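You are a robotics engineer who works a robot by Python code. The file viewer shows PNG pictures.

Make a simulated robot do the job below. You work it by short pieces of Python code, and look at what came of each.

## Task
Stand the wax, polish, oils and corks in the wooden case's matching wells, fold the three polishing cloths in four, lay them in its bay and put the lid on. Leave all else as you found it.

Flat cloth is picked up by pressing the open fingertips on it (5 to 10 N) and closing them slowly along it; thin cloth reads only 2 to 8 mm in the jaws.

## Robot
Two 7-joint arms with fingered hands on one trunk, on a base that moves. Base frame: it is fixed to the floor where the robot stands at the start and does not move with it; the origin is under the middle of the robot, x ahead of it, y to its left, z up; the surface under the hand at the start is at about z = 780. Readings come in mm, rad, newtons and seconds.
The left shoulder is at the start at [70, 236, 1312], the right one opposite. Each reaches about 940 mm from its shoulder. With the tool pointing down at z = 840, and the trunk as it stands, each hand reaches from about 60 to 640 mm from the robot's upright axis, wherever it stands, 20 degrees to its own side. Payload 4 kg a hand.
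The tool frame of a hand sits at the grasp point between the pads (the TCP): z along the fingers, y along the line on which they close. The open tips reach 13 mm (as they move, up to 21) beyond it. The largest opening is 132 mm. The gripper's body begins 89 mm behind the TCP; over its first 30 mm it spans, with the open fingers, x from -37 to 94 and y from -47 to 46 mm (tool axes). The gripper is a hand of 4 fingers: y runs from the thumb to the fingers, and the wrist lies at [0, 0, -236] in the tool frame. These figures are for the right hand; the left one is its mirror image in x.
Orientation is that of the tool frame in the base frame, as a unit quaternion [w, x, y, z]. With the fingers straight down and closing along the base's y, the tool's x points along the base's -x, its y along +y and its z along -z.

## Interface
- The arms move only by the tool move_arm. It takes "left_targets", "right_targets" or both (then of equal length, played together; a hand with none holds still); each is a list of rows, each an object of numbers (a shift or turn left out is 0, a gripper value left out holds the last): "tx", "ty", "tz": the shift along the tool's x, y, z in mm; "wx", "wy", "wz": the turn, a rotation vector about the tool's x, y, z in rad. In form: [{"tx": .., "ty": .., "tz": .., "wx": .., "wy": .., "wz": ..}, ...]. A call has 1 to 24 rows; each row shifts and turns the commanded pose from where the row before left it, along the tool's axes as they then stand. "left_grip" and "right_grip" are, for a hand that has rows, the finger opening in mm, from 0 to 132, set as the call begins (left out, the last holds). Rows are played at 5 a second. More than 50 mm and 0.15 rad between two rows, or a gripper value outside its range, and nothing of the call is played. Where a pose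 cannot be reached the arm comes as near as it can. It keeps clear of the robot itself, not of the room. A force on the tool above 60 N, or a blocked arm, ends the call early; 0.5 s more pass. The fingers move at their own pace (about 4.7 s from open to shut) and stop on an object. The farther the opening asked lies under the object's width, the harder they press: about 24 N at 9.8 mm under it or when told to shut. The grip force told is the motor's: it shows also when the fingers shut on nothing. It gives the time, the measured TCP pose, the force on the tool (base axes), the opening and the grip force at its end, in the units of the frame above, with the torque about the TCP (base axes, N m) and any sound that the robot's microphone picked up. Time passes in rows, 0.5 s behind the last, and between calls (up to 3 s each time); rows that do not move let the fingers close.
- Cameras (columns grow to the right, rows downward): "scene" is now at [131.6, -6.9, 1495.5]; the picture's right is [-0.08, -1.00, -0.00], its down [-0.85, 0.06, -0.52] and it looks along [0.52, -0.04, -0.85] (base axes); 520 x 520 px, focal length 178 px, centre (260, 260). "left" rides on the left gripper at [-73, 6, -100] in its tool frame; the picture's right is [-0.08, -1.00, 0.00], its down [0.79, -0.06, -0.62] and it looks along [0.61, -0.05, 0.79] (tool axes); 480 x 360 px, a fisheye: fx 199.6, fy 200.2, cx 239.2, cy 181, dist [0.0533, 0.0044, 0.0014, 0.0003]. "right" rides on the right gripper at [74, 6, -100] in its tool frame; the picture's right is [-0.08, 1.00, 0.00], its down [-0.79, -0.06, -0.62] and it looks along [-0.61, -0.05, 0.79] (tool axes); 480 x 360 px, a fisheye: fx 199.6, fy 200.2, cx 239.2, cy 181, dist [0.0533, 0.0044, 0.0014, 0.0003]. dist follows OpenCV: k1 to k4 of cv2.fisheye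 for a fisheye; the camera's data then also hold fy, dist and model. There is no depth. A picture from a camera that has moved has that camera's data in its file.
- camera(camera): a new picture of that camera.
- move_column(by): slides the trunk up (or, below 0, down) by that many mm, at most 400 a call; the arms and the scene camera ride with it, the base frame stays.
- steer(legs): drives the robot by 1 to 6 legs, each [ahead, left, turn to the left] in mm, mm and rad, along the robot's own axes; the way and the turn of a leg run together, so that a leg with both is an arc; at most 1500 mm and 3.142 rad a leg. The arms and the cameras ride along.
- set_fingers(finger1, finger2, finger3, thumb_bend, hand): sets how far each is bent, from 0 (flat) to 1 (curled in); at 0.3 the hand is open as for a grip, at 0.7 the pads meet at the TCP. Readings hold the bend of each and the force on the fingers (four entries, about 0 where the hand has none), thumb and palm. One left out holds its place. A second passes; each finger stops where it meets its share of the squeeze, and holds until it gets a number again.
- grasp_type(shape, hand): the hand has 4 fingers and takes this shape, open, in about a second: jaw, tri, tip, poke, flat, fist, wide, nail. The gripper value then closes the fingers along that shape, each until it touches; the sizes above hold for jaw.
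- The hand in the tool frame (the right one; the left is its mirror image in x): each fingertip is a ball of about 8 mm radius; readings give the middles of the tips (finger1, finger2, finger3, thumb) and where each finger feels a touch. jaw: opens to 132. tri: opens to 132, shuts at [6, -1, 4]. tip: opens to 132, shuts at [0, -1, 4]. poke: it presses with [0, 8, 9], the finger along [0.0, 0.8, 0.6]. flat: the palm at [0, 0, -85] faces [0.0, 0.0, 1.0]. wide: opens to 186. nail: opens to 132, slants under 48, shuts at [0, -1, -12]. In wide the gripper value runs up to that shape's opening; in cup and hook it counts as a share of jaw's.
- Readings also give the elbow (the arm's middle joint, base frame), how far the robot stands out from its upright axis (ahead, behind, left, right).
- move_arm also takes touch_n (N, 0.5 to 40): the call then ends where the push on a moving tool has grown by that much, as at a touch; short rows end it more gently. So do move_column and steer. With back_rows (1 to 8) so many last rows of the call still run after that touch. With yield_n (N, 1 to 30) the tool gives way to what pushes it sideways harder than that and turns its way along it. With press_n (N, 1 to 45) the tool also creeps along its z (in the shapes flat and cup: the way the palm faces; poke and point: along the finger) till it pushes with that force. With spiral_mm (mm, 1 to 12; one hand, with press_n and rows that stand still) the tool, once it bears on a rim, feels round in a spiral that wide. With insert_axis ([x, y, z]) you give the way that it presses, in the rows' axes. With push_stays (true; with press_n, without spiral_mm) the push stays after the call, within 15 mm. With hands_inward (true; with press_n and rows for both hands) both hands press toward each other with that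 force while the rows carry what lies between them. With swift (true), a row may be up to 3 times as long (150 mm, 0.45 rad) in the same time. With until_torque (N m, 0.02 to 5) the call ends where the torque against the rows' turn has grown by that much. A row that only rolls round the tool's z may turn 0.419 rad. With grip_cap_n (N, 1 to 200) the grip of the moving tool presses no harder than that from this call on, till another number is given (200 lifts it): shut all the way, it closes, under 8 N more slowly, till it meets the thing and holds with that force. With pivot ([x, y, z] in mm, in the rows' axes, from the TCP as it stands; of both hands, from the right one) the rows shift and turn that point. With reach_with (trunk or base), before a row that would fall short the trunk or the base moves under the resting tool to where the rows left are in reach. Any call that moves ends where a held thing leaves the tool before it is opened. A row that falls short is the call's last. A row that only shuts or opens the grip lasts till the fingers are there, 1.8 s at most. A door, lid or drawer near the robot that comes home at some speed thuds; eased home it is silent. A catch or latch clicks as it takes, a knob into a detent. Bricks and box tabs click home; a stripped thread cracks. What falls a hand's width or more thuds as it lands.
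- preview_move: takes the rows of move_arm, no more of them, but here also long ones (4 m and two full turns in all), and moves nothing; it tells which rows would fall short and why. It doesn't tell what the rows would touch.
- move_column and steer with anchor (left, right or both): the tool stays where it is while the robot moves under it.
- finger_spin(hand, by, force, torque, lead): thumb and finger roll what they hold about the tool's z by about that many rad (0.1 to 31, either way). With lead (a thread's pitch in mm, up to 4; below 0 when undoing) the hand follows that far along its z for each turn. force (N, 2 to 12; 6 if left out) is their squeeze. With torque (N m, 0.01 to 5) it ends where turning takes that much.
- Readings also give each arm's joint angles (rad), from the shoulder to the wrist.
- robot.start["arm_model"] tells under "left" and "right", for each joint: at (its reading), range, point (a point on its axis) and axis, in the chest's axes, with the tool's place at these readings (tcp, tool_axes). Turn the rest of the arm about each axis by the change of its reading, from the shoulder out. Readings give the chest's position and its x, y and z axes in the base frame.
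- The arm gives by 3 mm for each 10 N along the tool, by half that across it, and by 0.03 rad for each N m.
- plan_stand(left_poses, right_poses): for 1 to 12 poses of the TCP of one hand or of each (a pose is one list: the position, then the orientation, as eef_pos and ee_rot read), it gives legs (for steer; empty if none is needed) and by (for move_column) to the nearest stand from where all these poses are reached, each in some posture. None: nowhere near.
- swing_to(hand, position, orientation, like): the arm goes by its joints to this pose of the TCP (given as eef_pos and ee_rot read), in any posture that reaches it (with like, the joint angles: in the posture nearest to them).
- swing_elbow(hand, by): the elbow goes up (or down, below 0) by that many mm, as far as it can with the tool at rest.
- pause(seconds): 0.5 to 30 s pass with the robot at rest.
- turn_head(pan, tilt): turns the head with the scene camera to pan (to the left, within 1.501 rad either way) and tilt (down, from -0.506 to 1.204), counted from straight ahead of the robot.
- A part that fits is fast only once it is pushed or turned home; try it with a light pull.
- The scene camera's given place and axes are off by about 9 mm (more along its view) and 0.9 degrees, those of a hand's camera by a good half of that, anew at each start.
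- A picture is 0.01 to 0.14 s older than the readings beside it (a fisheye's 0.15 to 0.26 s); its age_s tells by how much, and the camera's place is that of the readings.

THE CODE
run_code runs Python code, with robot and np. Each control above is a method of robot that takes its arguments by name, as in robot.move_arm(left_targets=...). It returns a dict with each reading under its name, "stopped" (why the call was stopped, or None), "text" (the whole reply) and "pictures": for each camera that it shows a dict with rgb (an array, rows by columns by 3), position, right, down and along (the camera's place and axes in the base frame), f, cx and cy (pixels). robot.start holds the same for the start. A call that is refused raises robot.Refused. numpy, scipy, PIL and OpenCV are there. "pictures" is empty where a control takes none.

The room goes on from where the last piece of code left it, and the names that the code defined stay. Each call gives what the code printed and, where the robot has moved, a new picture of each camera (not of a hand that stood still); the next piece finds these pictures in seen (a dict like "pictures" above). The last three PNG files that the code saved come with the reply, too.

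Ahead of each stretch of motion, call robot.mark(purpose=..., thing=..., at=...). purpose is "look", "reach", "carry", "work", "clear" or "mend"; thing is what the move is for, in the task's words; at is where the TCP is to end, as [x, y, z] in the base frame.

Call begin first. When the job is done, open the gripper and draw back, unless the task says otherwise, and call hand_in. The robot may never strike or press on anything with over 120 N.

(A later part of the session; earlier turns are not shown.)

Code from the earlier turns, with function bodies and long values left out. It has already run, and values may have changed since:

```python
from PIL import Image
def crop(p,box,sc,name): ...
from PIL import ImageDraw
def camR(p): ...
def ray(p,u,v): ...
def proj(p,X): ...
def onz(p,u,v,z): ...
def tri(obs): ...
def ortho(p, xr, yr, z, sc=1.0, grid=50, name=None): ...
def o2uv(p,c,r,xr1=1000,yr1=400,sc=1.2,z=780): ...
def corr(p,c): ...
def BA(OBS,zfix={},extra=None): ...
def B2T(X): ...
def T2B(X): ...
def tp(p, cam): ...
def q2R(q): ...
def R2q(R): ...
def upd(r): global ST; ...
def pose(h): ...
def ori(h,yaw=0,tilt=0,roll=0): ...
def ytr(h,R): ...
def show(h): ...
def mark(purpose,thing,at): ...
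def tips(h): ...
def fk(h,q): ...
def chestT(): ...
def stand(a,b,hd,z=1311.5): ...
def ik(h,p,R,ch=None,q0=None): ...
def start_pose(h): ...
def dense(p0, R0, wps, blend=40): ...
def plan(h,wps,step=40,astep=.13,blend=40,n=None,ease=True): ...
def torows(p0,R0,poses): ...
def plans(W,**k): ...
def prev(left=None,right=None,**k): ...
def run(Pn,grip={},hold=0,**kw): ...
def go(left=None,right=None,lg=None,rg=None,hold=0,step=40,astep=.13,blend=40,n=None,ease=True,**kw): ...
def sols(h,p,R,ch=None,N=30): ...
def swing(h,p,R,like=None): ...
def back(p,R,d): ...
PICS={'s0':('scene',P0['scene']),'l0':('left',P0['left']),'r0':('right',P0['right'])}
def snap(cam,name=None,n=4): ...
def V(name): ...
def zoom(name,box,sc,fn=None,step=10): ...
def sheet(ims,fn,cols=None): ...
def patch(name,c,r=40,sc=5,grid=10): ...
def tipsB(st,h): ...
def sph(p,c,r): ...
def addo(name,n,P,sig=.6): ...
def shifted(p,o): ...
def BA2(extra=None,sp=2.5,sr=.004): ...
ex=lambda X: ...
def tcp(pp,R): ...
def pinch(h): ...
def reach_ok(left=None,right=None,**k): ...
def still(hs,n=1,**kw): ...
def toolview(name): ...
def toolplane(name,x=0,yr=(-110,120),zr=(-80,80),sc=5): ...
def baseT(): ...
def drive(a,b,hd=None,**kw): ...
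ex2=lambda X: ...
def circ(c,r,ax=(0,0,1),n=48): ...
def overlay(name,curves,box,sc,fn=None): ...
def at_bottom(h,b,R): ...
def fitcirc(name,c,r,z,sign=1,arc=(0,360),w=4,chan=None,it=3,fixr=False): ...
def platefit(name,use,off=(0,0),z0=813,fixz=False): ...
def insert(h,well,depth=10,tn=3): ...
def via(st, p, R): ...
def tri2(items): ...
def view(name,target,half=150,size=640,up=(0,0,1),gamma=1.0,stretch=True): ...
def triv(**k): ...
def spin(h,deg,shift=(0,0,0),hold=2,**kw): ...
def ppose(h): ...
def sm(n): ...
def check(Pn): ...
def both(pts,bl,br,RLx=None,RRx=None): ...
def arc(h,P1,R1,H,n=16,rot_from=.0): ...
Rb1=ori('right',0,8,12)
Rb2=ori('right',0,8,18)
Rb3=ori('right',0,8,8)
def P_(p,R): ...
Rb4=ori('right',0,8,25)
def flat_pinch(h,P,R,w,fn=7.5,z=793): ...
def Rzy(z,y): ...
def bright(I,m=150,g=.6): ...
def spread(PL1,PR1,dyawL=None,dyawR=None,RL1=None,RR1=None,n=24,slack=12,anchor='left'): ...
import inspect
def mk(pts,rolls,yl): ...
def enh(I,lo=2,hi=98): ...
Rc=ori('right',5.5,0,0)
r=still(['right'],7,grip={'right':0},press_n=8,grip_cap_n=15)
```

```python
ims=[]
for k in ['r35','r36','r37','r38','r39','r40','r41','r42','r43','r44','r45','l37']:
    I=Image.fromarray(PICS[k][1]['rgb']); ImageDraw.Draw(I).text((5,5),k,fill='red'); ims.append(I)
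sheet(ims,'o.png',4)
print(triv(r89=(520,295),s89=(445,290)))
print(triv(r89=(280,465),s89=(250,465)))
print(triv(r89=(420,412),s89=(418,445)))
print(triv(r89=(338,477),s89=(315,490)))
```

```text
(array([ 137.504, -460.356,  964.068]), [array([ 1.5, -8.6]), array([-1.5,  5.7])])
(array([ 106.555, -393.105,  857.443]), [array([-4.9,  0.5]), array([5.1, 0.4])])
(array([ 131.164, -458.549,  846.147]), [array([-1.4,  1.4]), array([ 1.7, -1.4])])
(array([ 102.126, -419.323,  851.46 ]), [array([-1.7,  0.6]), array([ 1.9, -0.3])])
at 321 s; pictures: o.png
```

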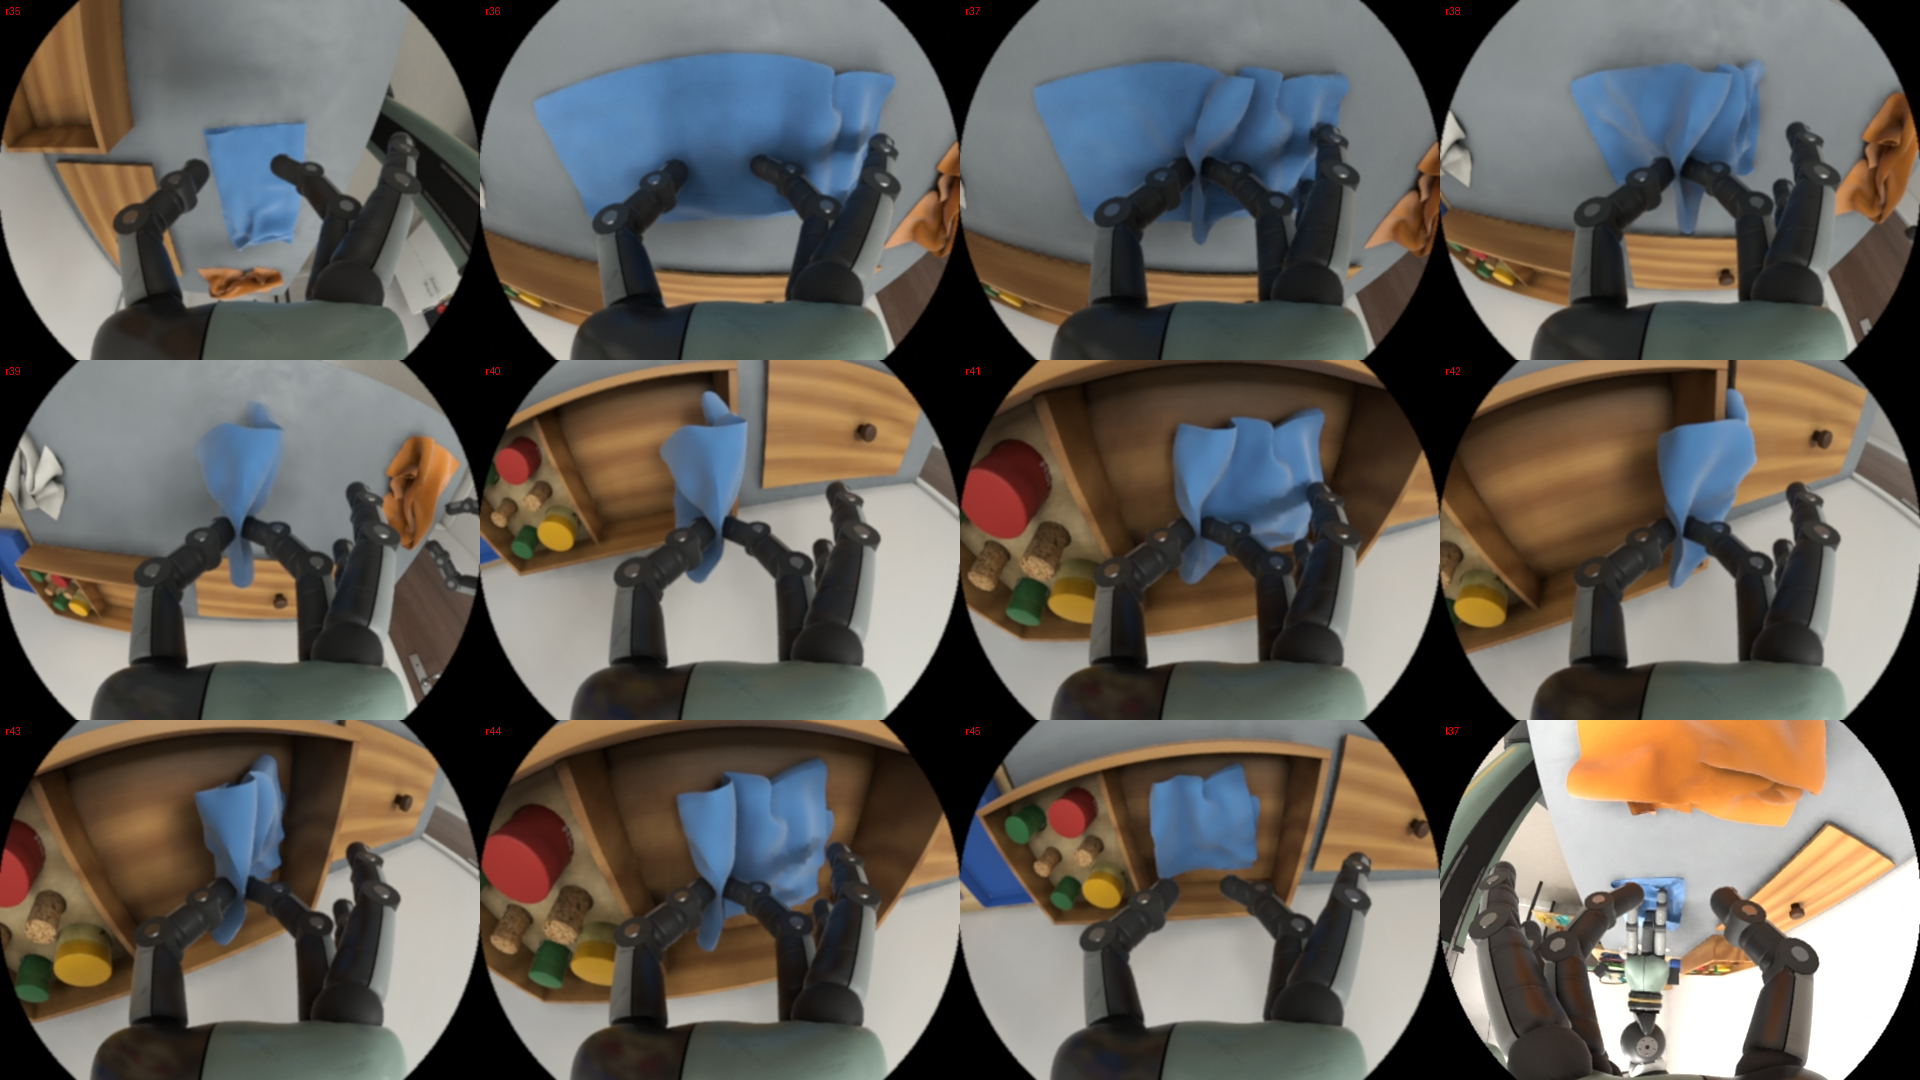

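```python
W=dict(right=[P_([300,-440,985],ori('right',-18,4,6)),P_([425,-478,985],ori('right',-35,8,12)),P_([433,-487,925],ori('right',-35,8,18)),P_([433,-550,897],ori('right',-22,8,25)),P_([433,-600,876],ori('right',-6,8,25))])
if reach_ok(**W):
    mark('carry','orange cloth',[434,-690,832])
    go(**W,hold=2,step=34)
    snap('right','r90',6); snap('left','l90',4); snap('scene','s90',4)
    sheet([view('r90',[433,-570,860],half=130,up=(1,0,0)),view('l90',[433,-570,860],half=130),view('s90',[433,-570,860],half=130)],'h.png',3)
```

```text
right pos [ 432.4 -600.9  875.4] ytr [-5.9  7.7 25.3] F [ 0.1  0.1 -0.1] w 6.2 gf 15.1 elbow [ 118. -803. 1285.] q [ 1.54  0.39 -2.16  0.99 -0.58  0.48  0.94] stop None
   err [ 0.1 -0.  -5.1] 0.008
   right joints allow a turn about the tool's z of: [6.283, -4.189]
at 325 s; pictures: scene, right, h.png
```

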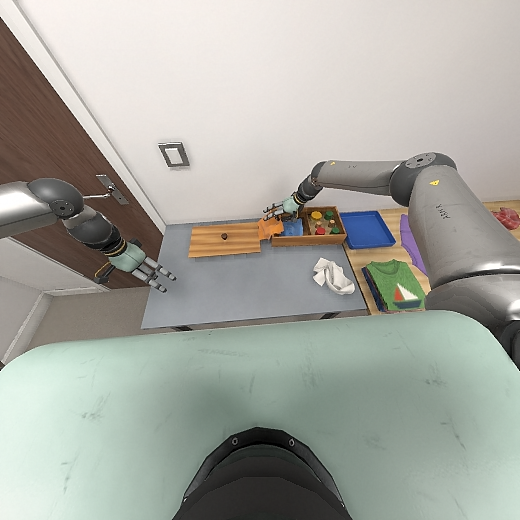

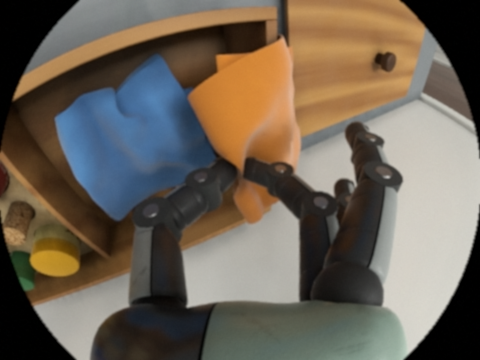

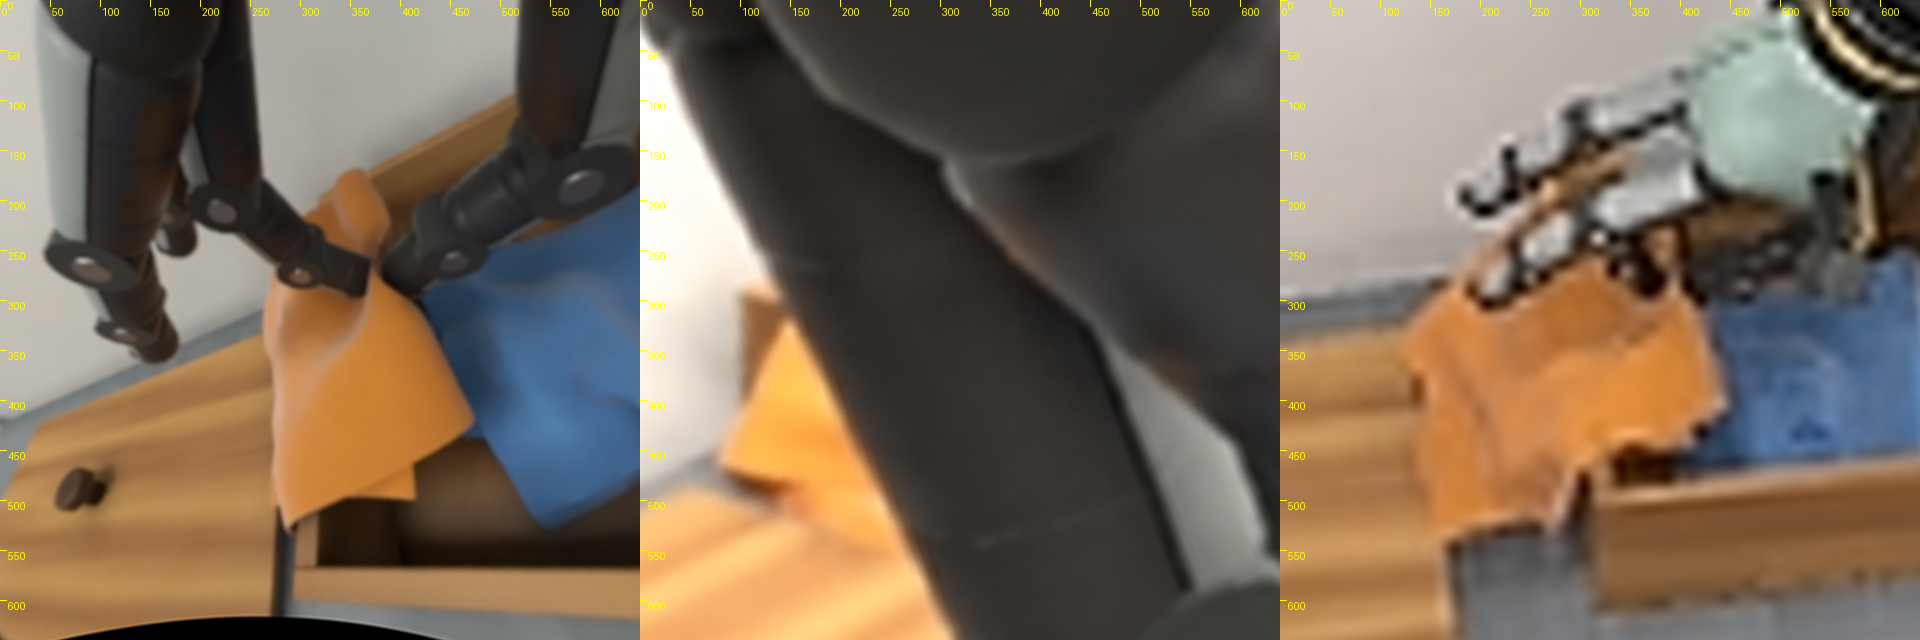

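```python
print(triv(r90=(475,422),s90=(447,405)))
print(triv(r90=(415,497),s90=(395,470)))
print(triv(r90=(287,527),s90=(270,528)))
print(ppose('right')[0])
sheet([enh(view('r90',[410,-580,850],half=80,up=(1,0,0),size=800)),enh(view('s90',[420,-560,850],half=100,size=800))],'h.png',2)
```

```text
(array([ 385.024, -614.673,  850.568]), [array([-8.3, -4.4]), array([5.2, 3.4])])
(array([ 369.863, -589.651,  834.681]), [array([-3. , -2.2]), array([2.2, 1.7])])
(array([ 363.545, -535.103,  823.504]), [array([5.9, 7.5]), array([-5.6, -7.1])])
[ 433.062 -599.996  870.944]
at 325 s; pictures: h.png
```

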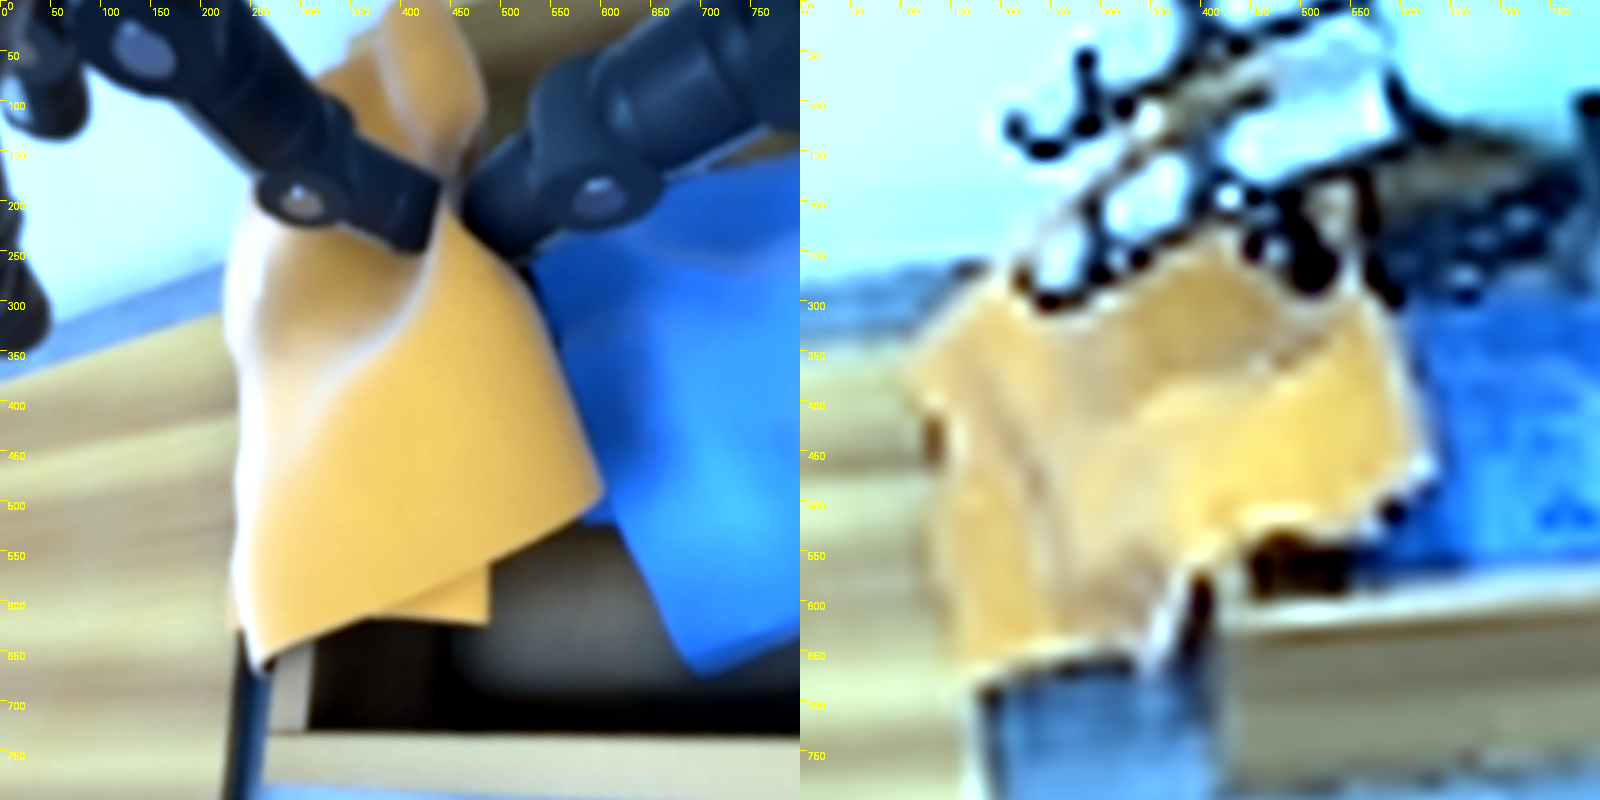

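```python
W=dict(right=[P_([433,-655,864],Rb4),P_([434,-704,848],Rb2),P_([434,-694,829],Rb3)])
if reach_ok(**W):
    go(**W,hold=2,step=26)
    snap('right','r91',6); snap('scene','s91',4)
    sheet([view('r91',[425,-655,815],half=120,up=(1,0,0),size=800),view('s91',[433,-655,815],half=130,size=800)],'h.png',2)
```

```text
right pos [ 434.1 -693.9  833.7] ytr [0.3 8.2 7.7] F [ 0.3 -0.6  0.1] w 6.1 gf 14.7 elbow [ 123. -779. 1265.] q [ 1.49  0.32 -2.21  0.79 -0.8   0.41  0.68] stop None
   err [ 0.7 -0.2  0.1] 0.007
   right joints allow a turn about the tool's z of: [6.283, -3.84]
at 328 s; pictures: scene, right, h.png
```

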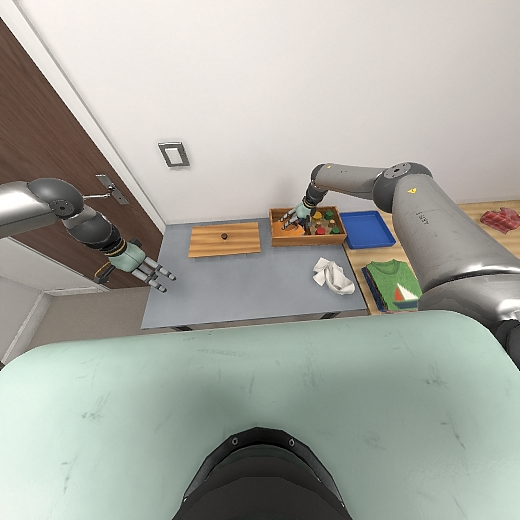

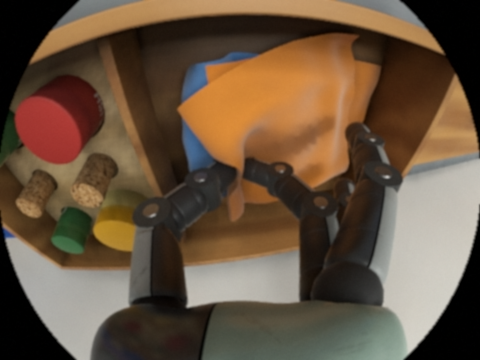

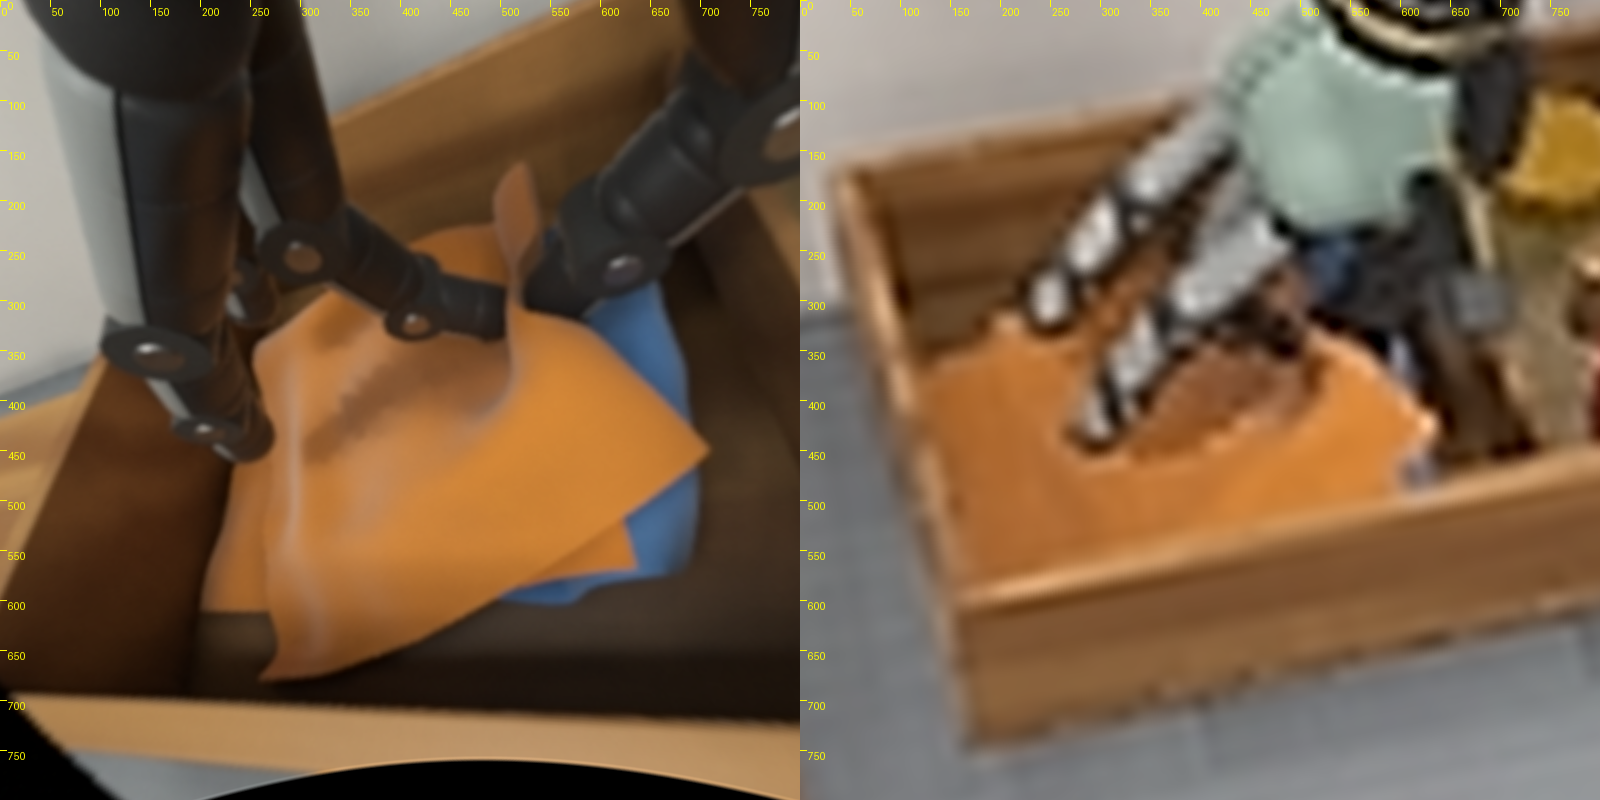

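```python
sheet([ortho(V('r91'),(325,535),(-770,-545),z,sc=3.5,grid=25) for z in (795,812)],'o.png',2)
view('r91',[425,-655,815],half=120,up=(1,0,0),size=800);view('s91',[433,-655,815],half=130,size=800)
print(triv(r91=(708,450),s91=(635,425)))
print(triv(r91=(255,350),s91=(190,315)))
```

```text
(array([ 389.604, -722.166,  825.726]), [array([-16. ,  -2.4]), array([8.4, 0.5])])
(array([ 469.466, -596.221,  823.62 ]), [array([ -6.6, -25.4]), array([ 4.4, 29.6])])
at 328 s; pictures: o.png
```

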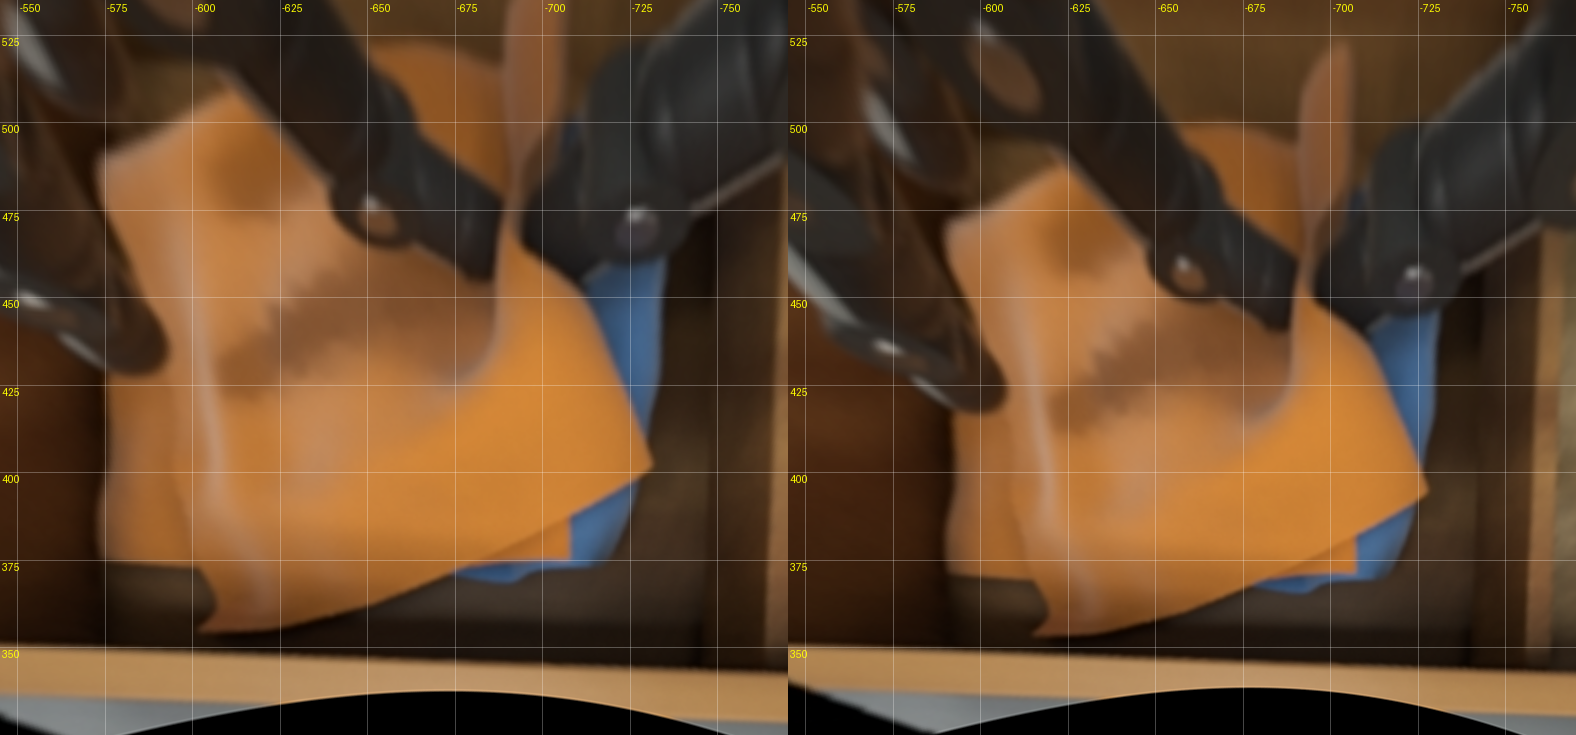

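```python
Rq=ori('right',-5,8,13)
go(right=[P_([434,-683,819],Rq)],n=4,hold=2)
snap('right','r92',6)
sheet([ortho(V('r92'),(325,535),(-770,-545),z,sc=3.5,grid=25) for z in (795,812)],'o.png',2)
```

```text
right pos [ 433.3 -683.   823.1] ytr [-5.   8.1 12.6] F [ 0.3 -0.2 -0.1] w 6.1 gf 14.7 elbow [ 119. -788. 1253.] q [ 1.44  0.35 -2.14  0.79 -0.76  0.4   0.74] stop None
   err [-0.1  0.  -0.5] 0.007
   right joints allow a turn about the tool's z of: [6.283, -4.014]
at 329 s; pictures: scene, right, o.png
```

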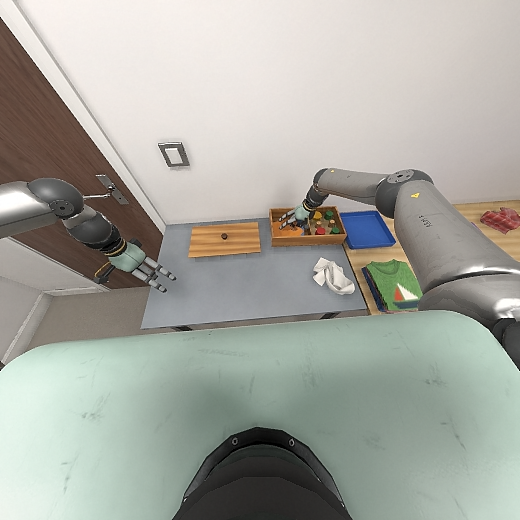

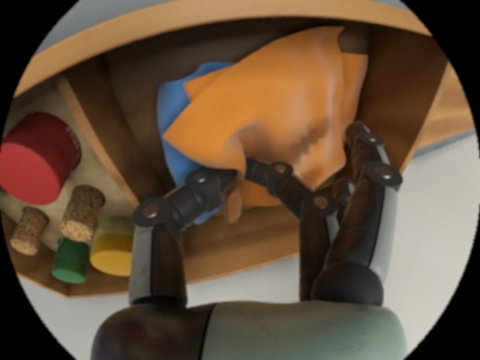

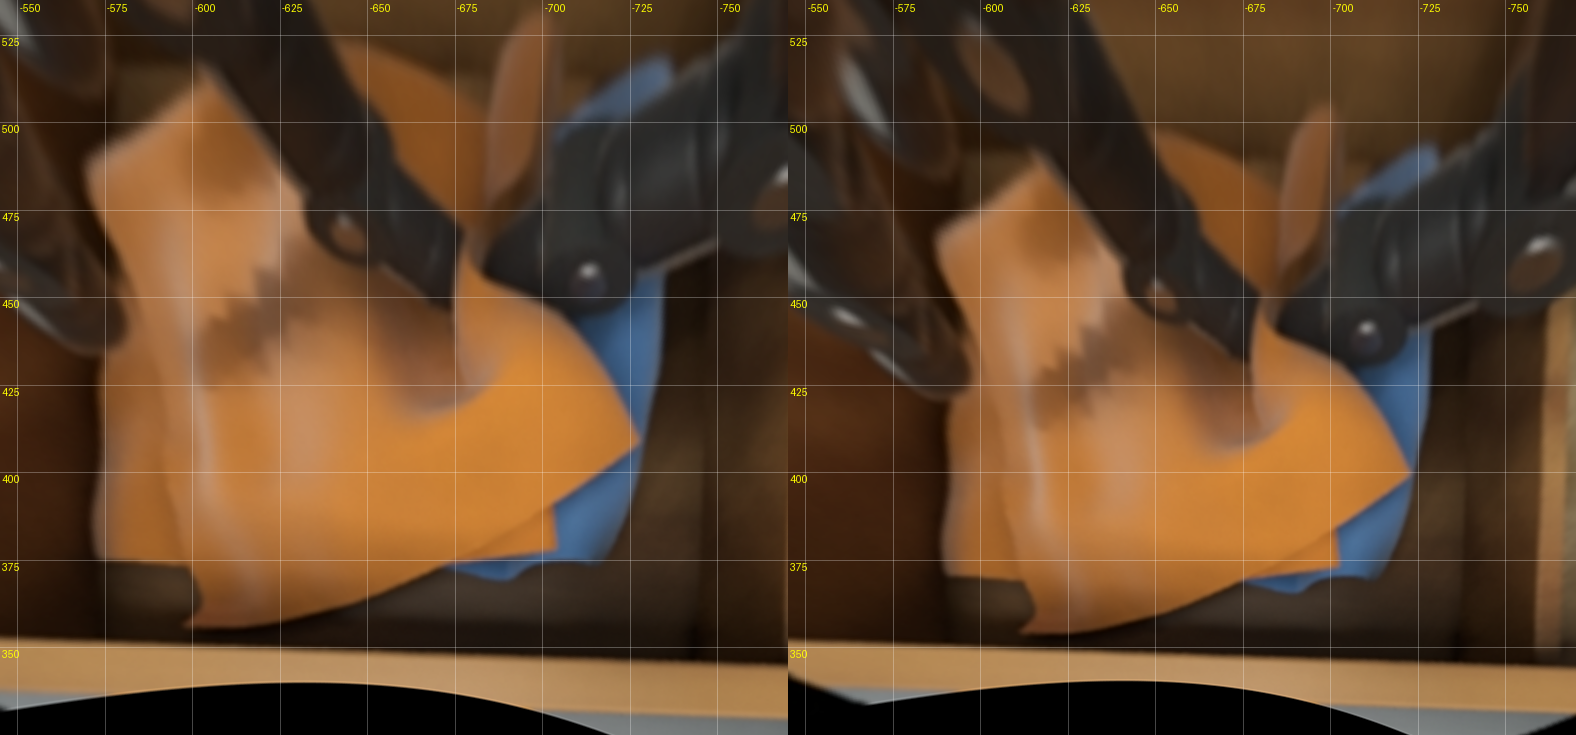

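```python
mark('clear','orange cloth',[400,-700,930])
go(right=[P_([434,-690,826],Rq)],rg=26,n=3,ease=False)
go(right=[P_([433,-696,850],Rq),P_([428,-695,895],Rb1),P_([400,-690,935],ori('right',0,8,4))],hold=2,step=30)
snap('right','r93',6); snap('scene','s93',6)
sheet([ortho(V('r93'),(325,535),(-770,-545),808,sc=3.5,grid=25),ortho(V('s93'),(325,535),(-770,-545),808,sc=3.5,grid=25)],'o.png',2)
```

```text
right pos [ 433.2 -690.   830.6] ytr [-4.9  8.1 12.7] F [ 0.2 -0.2 -0.2] w 25.8 gf 0.1 elbow [ 118. -795. 1258.] q [ 1.46  0.37 -2.14  0.81 -0.77  0.4   0.73] stop None
   err [-0.1 -0.   0. ] 0.006
   right joints allow a turn about the tool's z of: [6.283, -4.014]
right pos [ 398.6 -689.4  939.1] ytr [0.3 8.  3.8] F [ 0.3 -0.1 -0.2] w 25.8 gf 0.1 elbow [ 107. -831. 1345.] q [ 1.72  0.48 -2.11  1.21 -1.02  0.24  0.78] stop None
   err [-0.7 -0.1 -0.4] 0.006
   right joints allow a turn about the tool's z of: [2.443, -4.014]
at 332 s; pictures: scene, right, o.png
```

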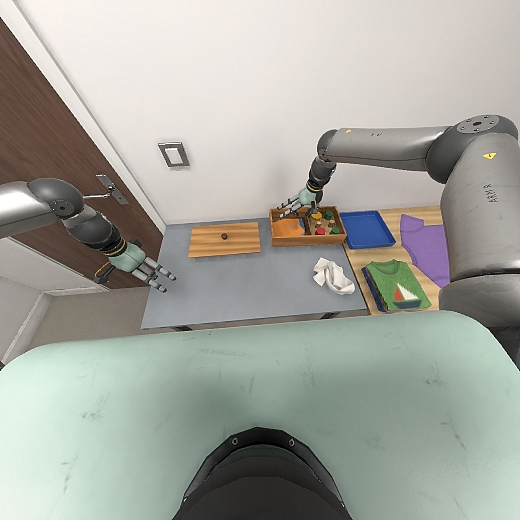

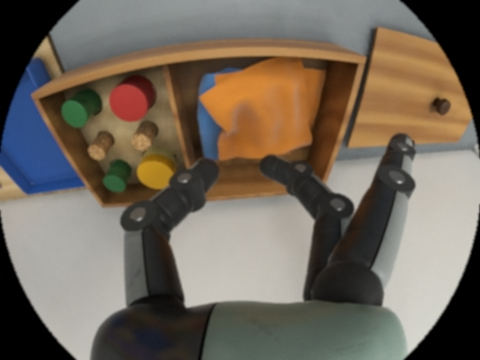

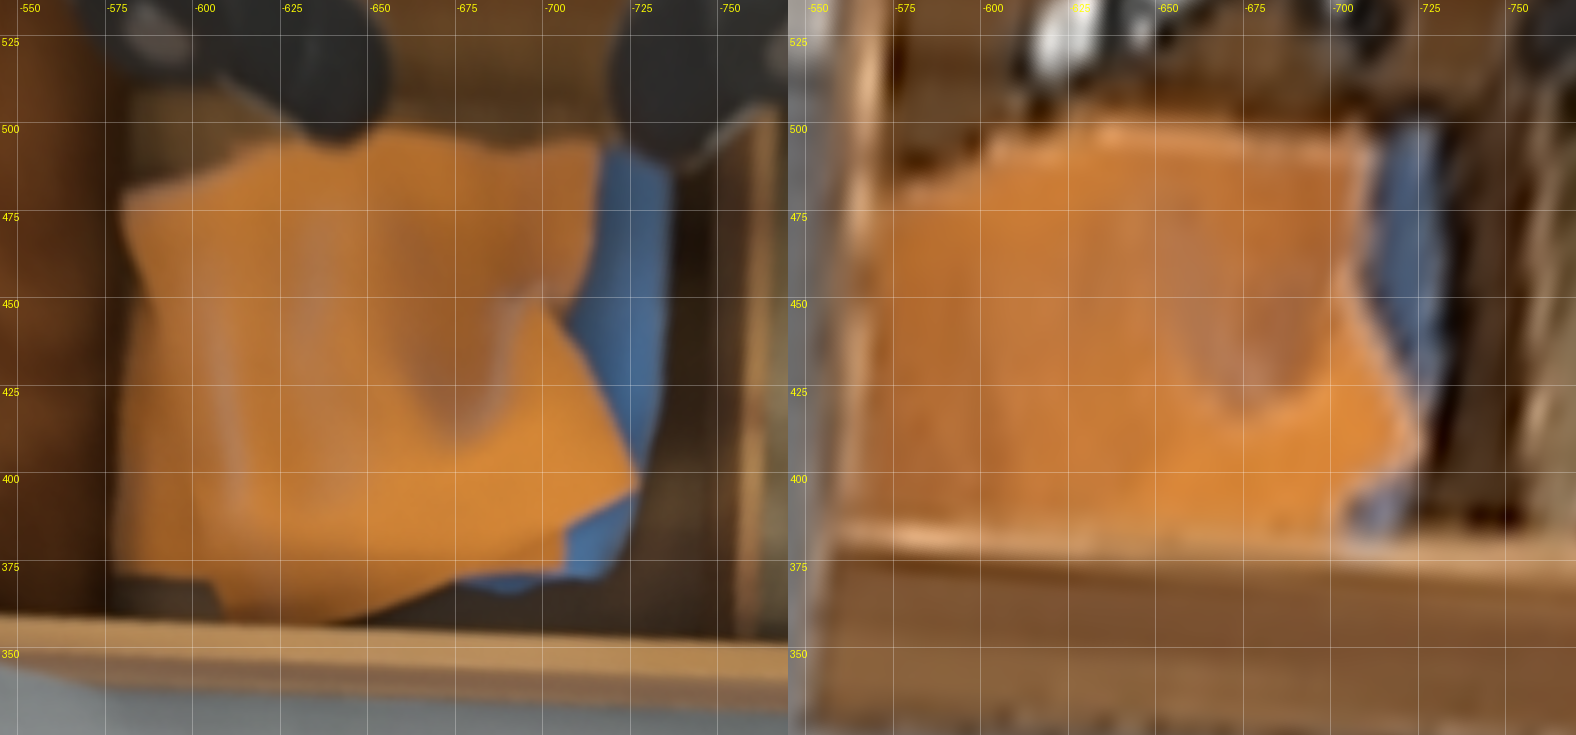

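```python
ims=[ortho(V(n),(30,300),(-920,-670),785,sc=2.4,grid=50) for n in ('s93','s14','r89')]
sheet(ims,'o.png',3)
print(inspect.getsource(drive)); print(baseT()); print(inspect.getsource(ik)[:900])
for k in PICS:
    q=V(k) if PICS[k][0]!='scene' else None
    if q is not None and np.linalg.norm(q['position']-[170,-800,780])<330: print(k,q['position'].round(),proj(q,np.array([170,-800,790.])).round())
```

```text
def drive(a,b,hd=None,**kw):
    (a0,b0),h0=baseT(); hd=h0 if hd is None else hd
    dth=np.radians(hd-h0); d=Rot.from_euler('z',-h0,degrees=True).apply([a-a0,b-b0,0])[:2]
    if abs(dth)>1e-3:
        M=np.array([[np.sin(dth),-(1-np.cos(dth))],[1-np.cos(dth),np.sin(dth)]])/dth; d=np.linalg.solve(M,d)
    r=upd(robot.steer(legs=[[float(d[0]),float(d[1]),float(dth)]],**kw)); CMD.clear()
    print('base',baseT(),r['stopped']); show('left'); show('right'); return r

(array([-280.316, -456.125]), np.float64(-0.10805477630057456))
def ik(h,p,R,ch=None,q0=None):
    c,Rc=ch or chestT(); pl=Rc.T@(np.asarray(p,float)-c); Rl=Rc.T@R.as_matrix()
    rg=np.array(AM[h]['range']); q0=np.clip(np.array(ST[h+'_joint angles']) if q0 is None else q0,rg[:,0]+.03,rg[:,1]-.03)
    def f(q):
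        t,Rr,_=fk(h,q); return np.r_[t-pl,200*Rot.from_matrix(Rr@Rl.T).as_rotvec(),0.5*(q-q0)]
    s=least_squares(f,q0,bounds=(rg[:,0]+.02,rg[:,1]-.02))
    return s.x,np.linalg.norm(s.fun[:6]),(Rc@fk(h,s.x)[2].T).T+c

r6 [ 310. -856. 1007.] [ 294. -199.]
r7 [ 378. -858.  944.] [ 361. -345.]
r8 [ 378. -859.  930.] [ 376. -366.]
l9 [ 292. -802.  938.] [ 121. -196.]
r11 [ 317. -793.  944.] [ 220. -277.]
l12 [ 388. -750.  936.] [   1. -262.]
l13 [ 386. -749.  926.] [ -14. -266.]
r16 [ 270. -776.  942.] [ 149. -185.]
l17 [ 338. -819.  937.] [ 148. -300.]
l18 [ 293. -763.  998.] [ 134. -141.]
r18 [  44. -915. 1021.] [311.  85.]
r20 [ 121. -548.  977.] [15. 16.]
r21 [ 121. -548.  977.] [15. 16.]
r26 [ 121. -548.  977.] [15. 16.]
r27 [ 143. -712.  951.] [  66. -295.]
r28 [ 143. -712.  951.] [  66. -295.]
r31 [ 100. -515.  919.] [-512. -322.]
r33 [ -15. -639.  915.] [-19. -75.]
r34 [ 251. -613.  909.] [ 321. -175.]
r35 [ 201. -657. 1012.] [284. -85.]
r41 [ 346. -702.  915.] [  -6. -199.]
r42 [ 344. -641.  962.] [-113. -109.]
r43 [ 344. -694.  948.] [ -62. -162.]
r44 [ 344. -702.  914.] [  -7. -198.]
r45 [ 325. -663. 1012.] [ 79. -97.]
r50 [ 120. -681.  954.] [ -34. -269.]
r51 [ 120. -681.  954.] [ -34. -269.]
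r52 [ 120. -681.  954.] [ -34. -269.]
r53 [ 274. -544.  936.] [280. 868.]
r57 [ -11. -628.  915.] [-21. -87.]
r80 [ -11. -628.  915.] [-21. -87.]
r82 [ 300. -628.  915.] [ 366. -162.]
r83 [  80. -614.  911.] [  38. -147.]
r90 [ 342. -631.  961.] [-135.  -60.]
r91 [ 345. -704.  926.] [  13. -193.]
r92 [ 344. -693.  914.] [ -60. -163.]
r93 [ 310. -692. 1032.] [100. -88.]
at 332 s; pictures: o.png
```

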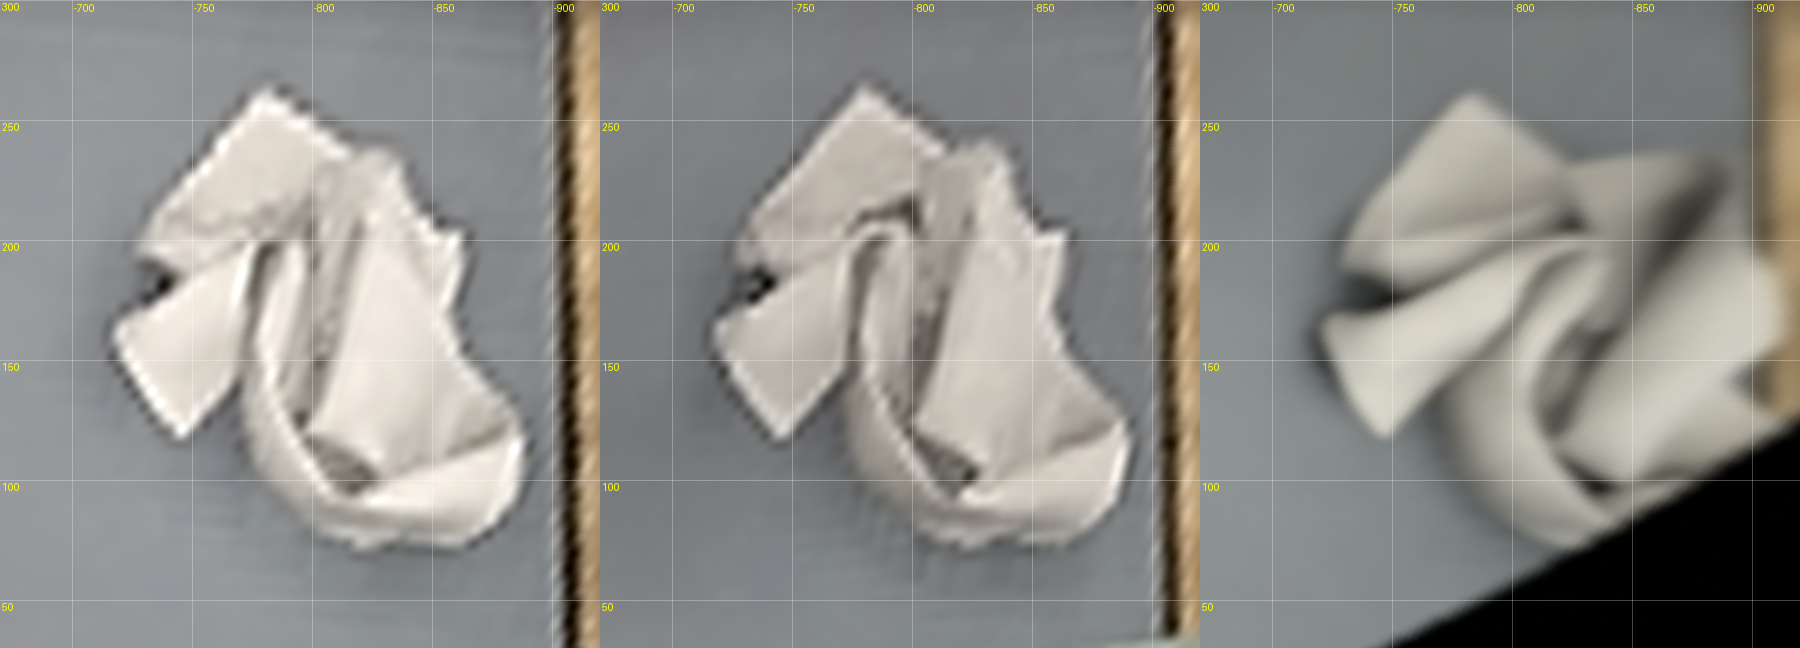

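```python
mark('reach','white cloth',[228,-783,850])
drive(-280,-650,0)
RW1=ori('left',-174,0,0)
W=dict(left=[P_([190,-520,945],ori('left',-95,0)),P_([226,-740,890],ori('left',-160,0)),P_([228,-783,845],RW1)],
       right=[P_([300,-900,965],ori('right',5,4,0)),P_([150,-930,955],ori('right',15,0,0)),P_([85,-905,935],ori('right',20,0,0))])
print(reach_ok(**W))
```

```text
base (array([-279.559, -652.725]), np.float64(0.35031145980408446)) None
left pos [ 141.2 -286.2  968.9] ytr [-30.   -0.1  -0.2] F [-0.3  0.1 -1. ] w 35.7 gf 0.1 elbow [ -68. -104. 1353.] q [ 1.96  1.2  -2.13  2.09 -1.32  0.02  0.33] stop None
right pos [ 400.8 -883.5  938.8] ytr [0.4 8.  3.9] F [ 0.3 -0.2 -0.5] w 25.8 gf 0.1 elbow [  110. -1025.  1344.] q [ 1.72  0.48 -2.11  1.21 -1.02  0.24  0.78] stop None
True
at 334 s; pictures: scene, right, left
```

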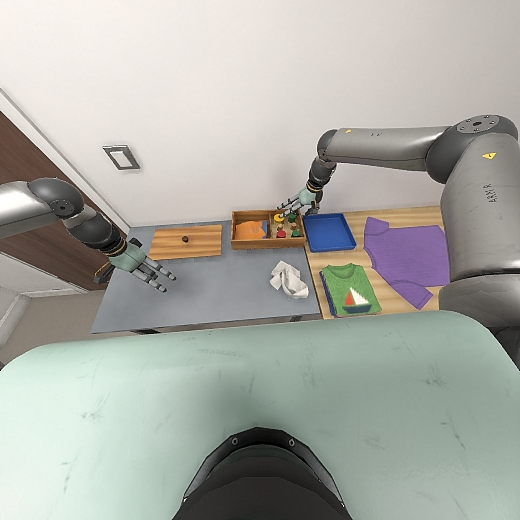

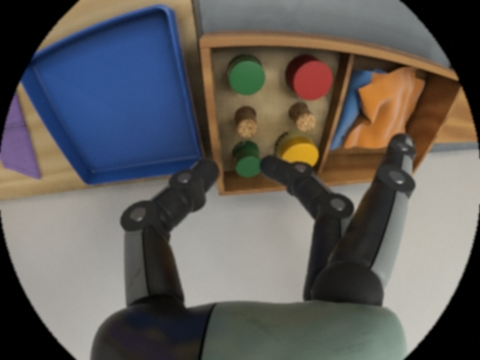

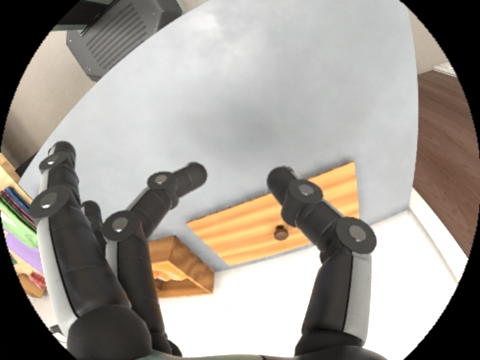

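```python
snap('right','r94',6); snap('left','l94',4); snap('scene','s94',4)
go(**W,lg=37,rg=38,hold=2)
snap('right','r95',4); snap('left','l95',6); snap('scene','s95',4)
sheet([ortho(V(n),(60,290),(-900,-680),782,sc=2.8,grid=25) for n in ('l95','r95','s95')],'o.png',3)
sheet([view('r94',[430,-660,815],half=120,size=700),view('r93',[430,-660,815],half=120,size=700,up=(1,0,0))],'h.png',2)
```

```text
left pos [ 227.9 -781.2  849.7] ytr [-174.1   -0.1   -0.1] F [-0.   0.2 -0.9] w 36.5 gf 0.1 elbow [ 111. -547. 1287.] q [ 1.54 -0.3  -2.12  1.07 -1.08  0.22 -1.61] stop None
   err [0.  0.8 0.2] 0.004
right pos [  84.9 -903.2  939.8] ytr [19.9 -0.  -0.1] F [ 0.5 -0.1 -0.1] w 37.6 gf 0.0 elbow [   14. -1152.  1365.] q [ 1.88  0.93 -2.18  2.35 -1.18 -0.12  1.  ] stop None
   err [0.2 0.8 0.3] 0.002
   left joints allow a turn about the tool's z of: [1.571, -4.887] | right joints allow a turn about the tool's z of: [1.92, -4.014]
at 340 s; pictures: scene, right, left, o.png, h.png
```

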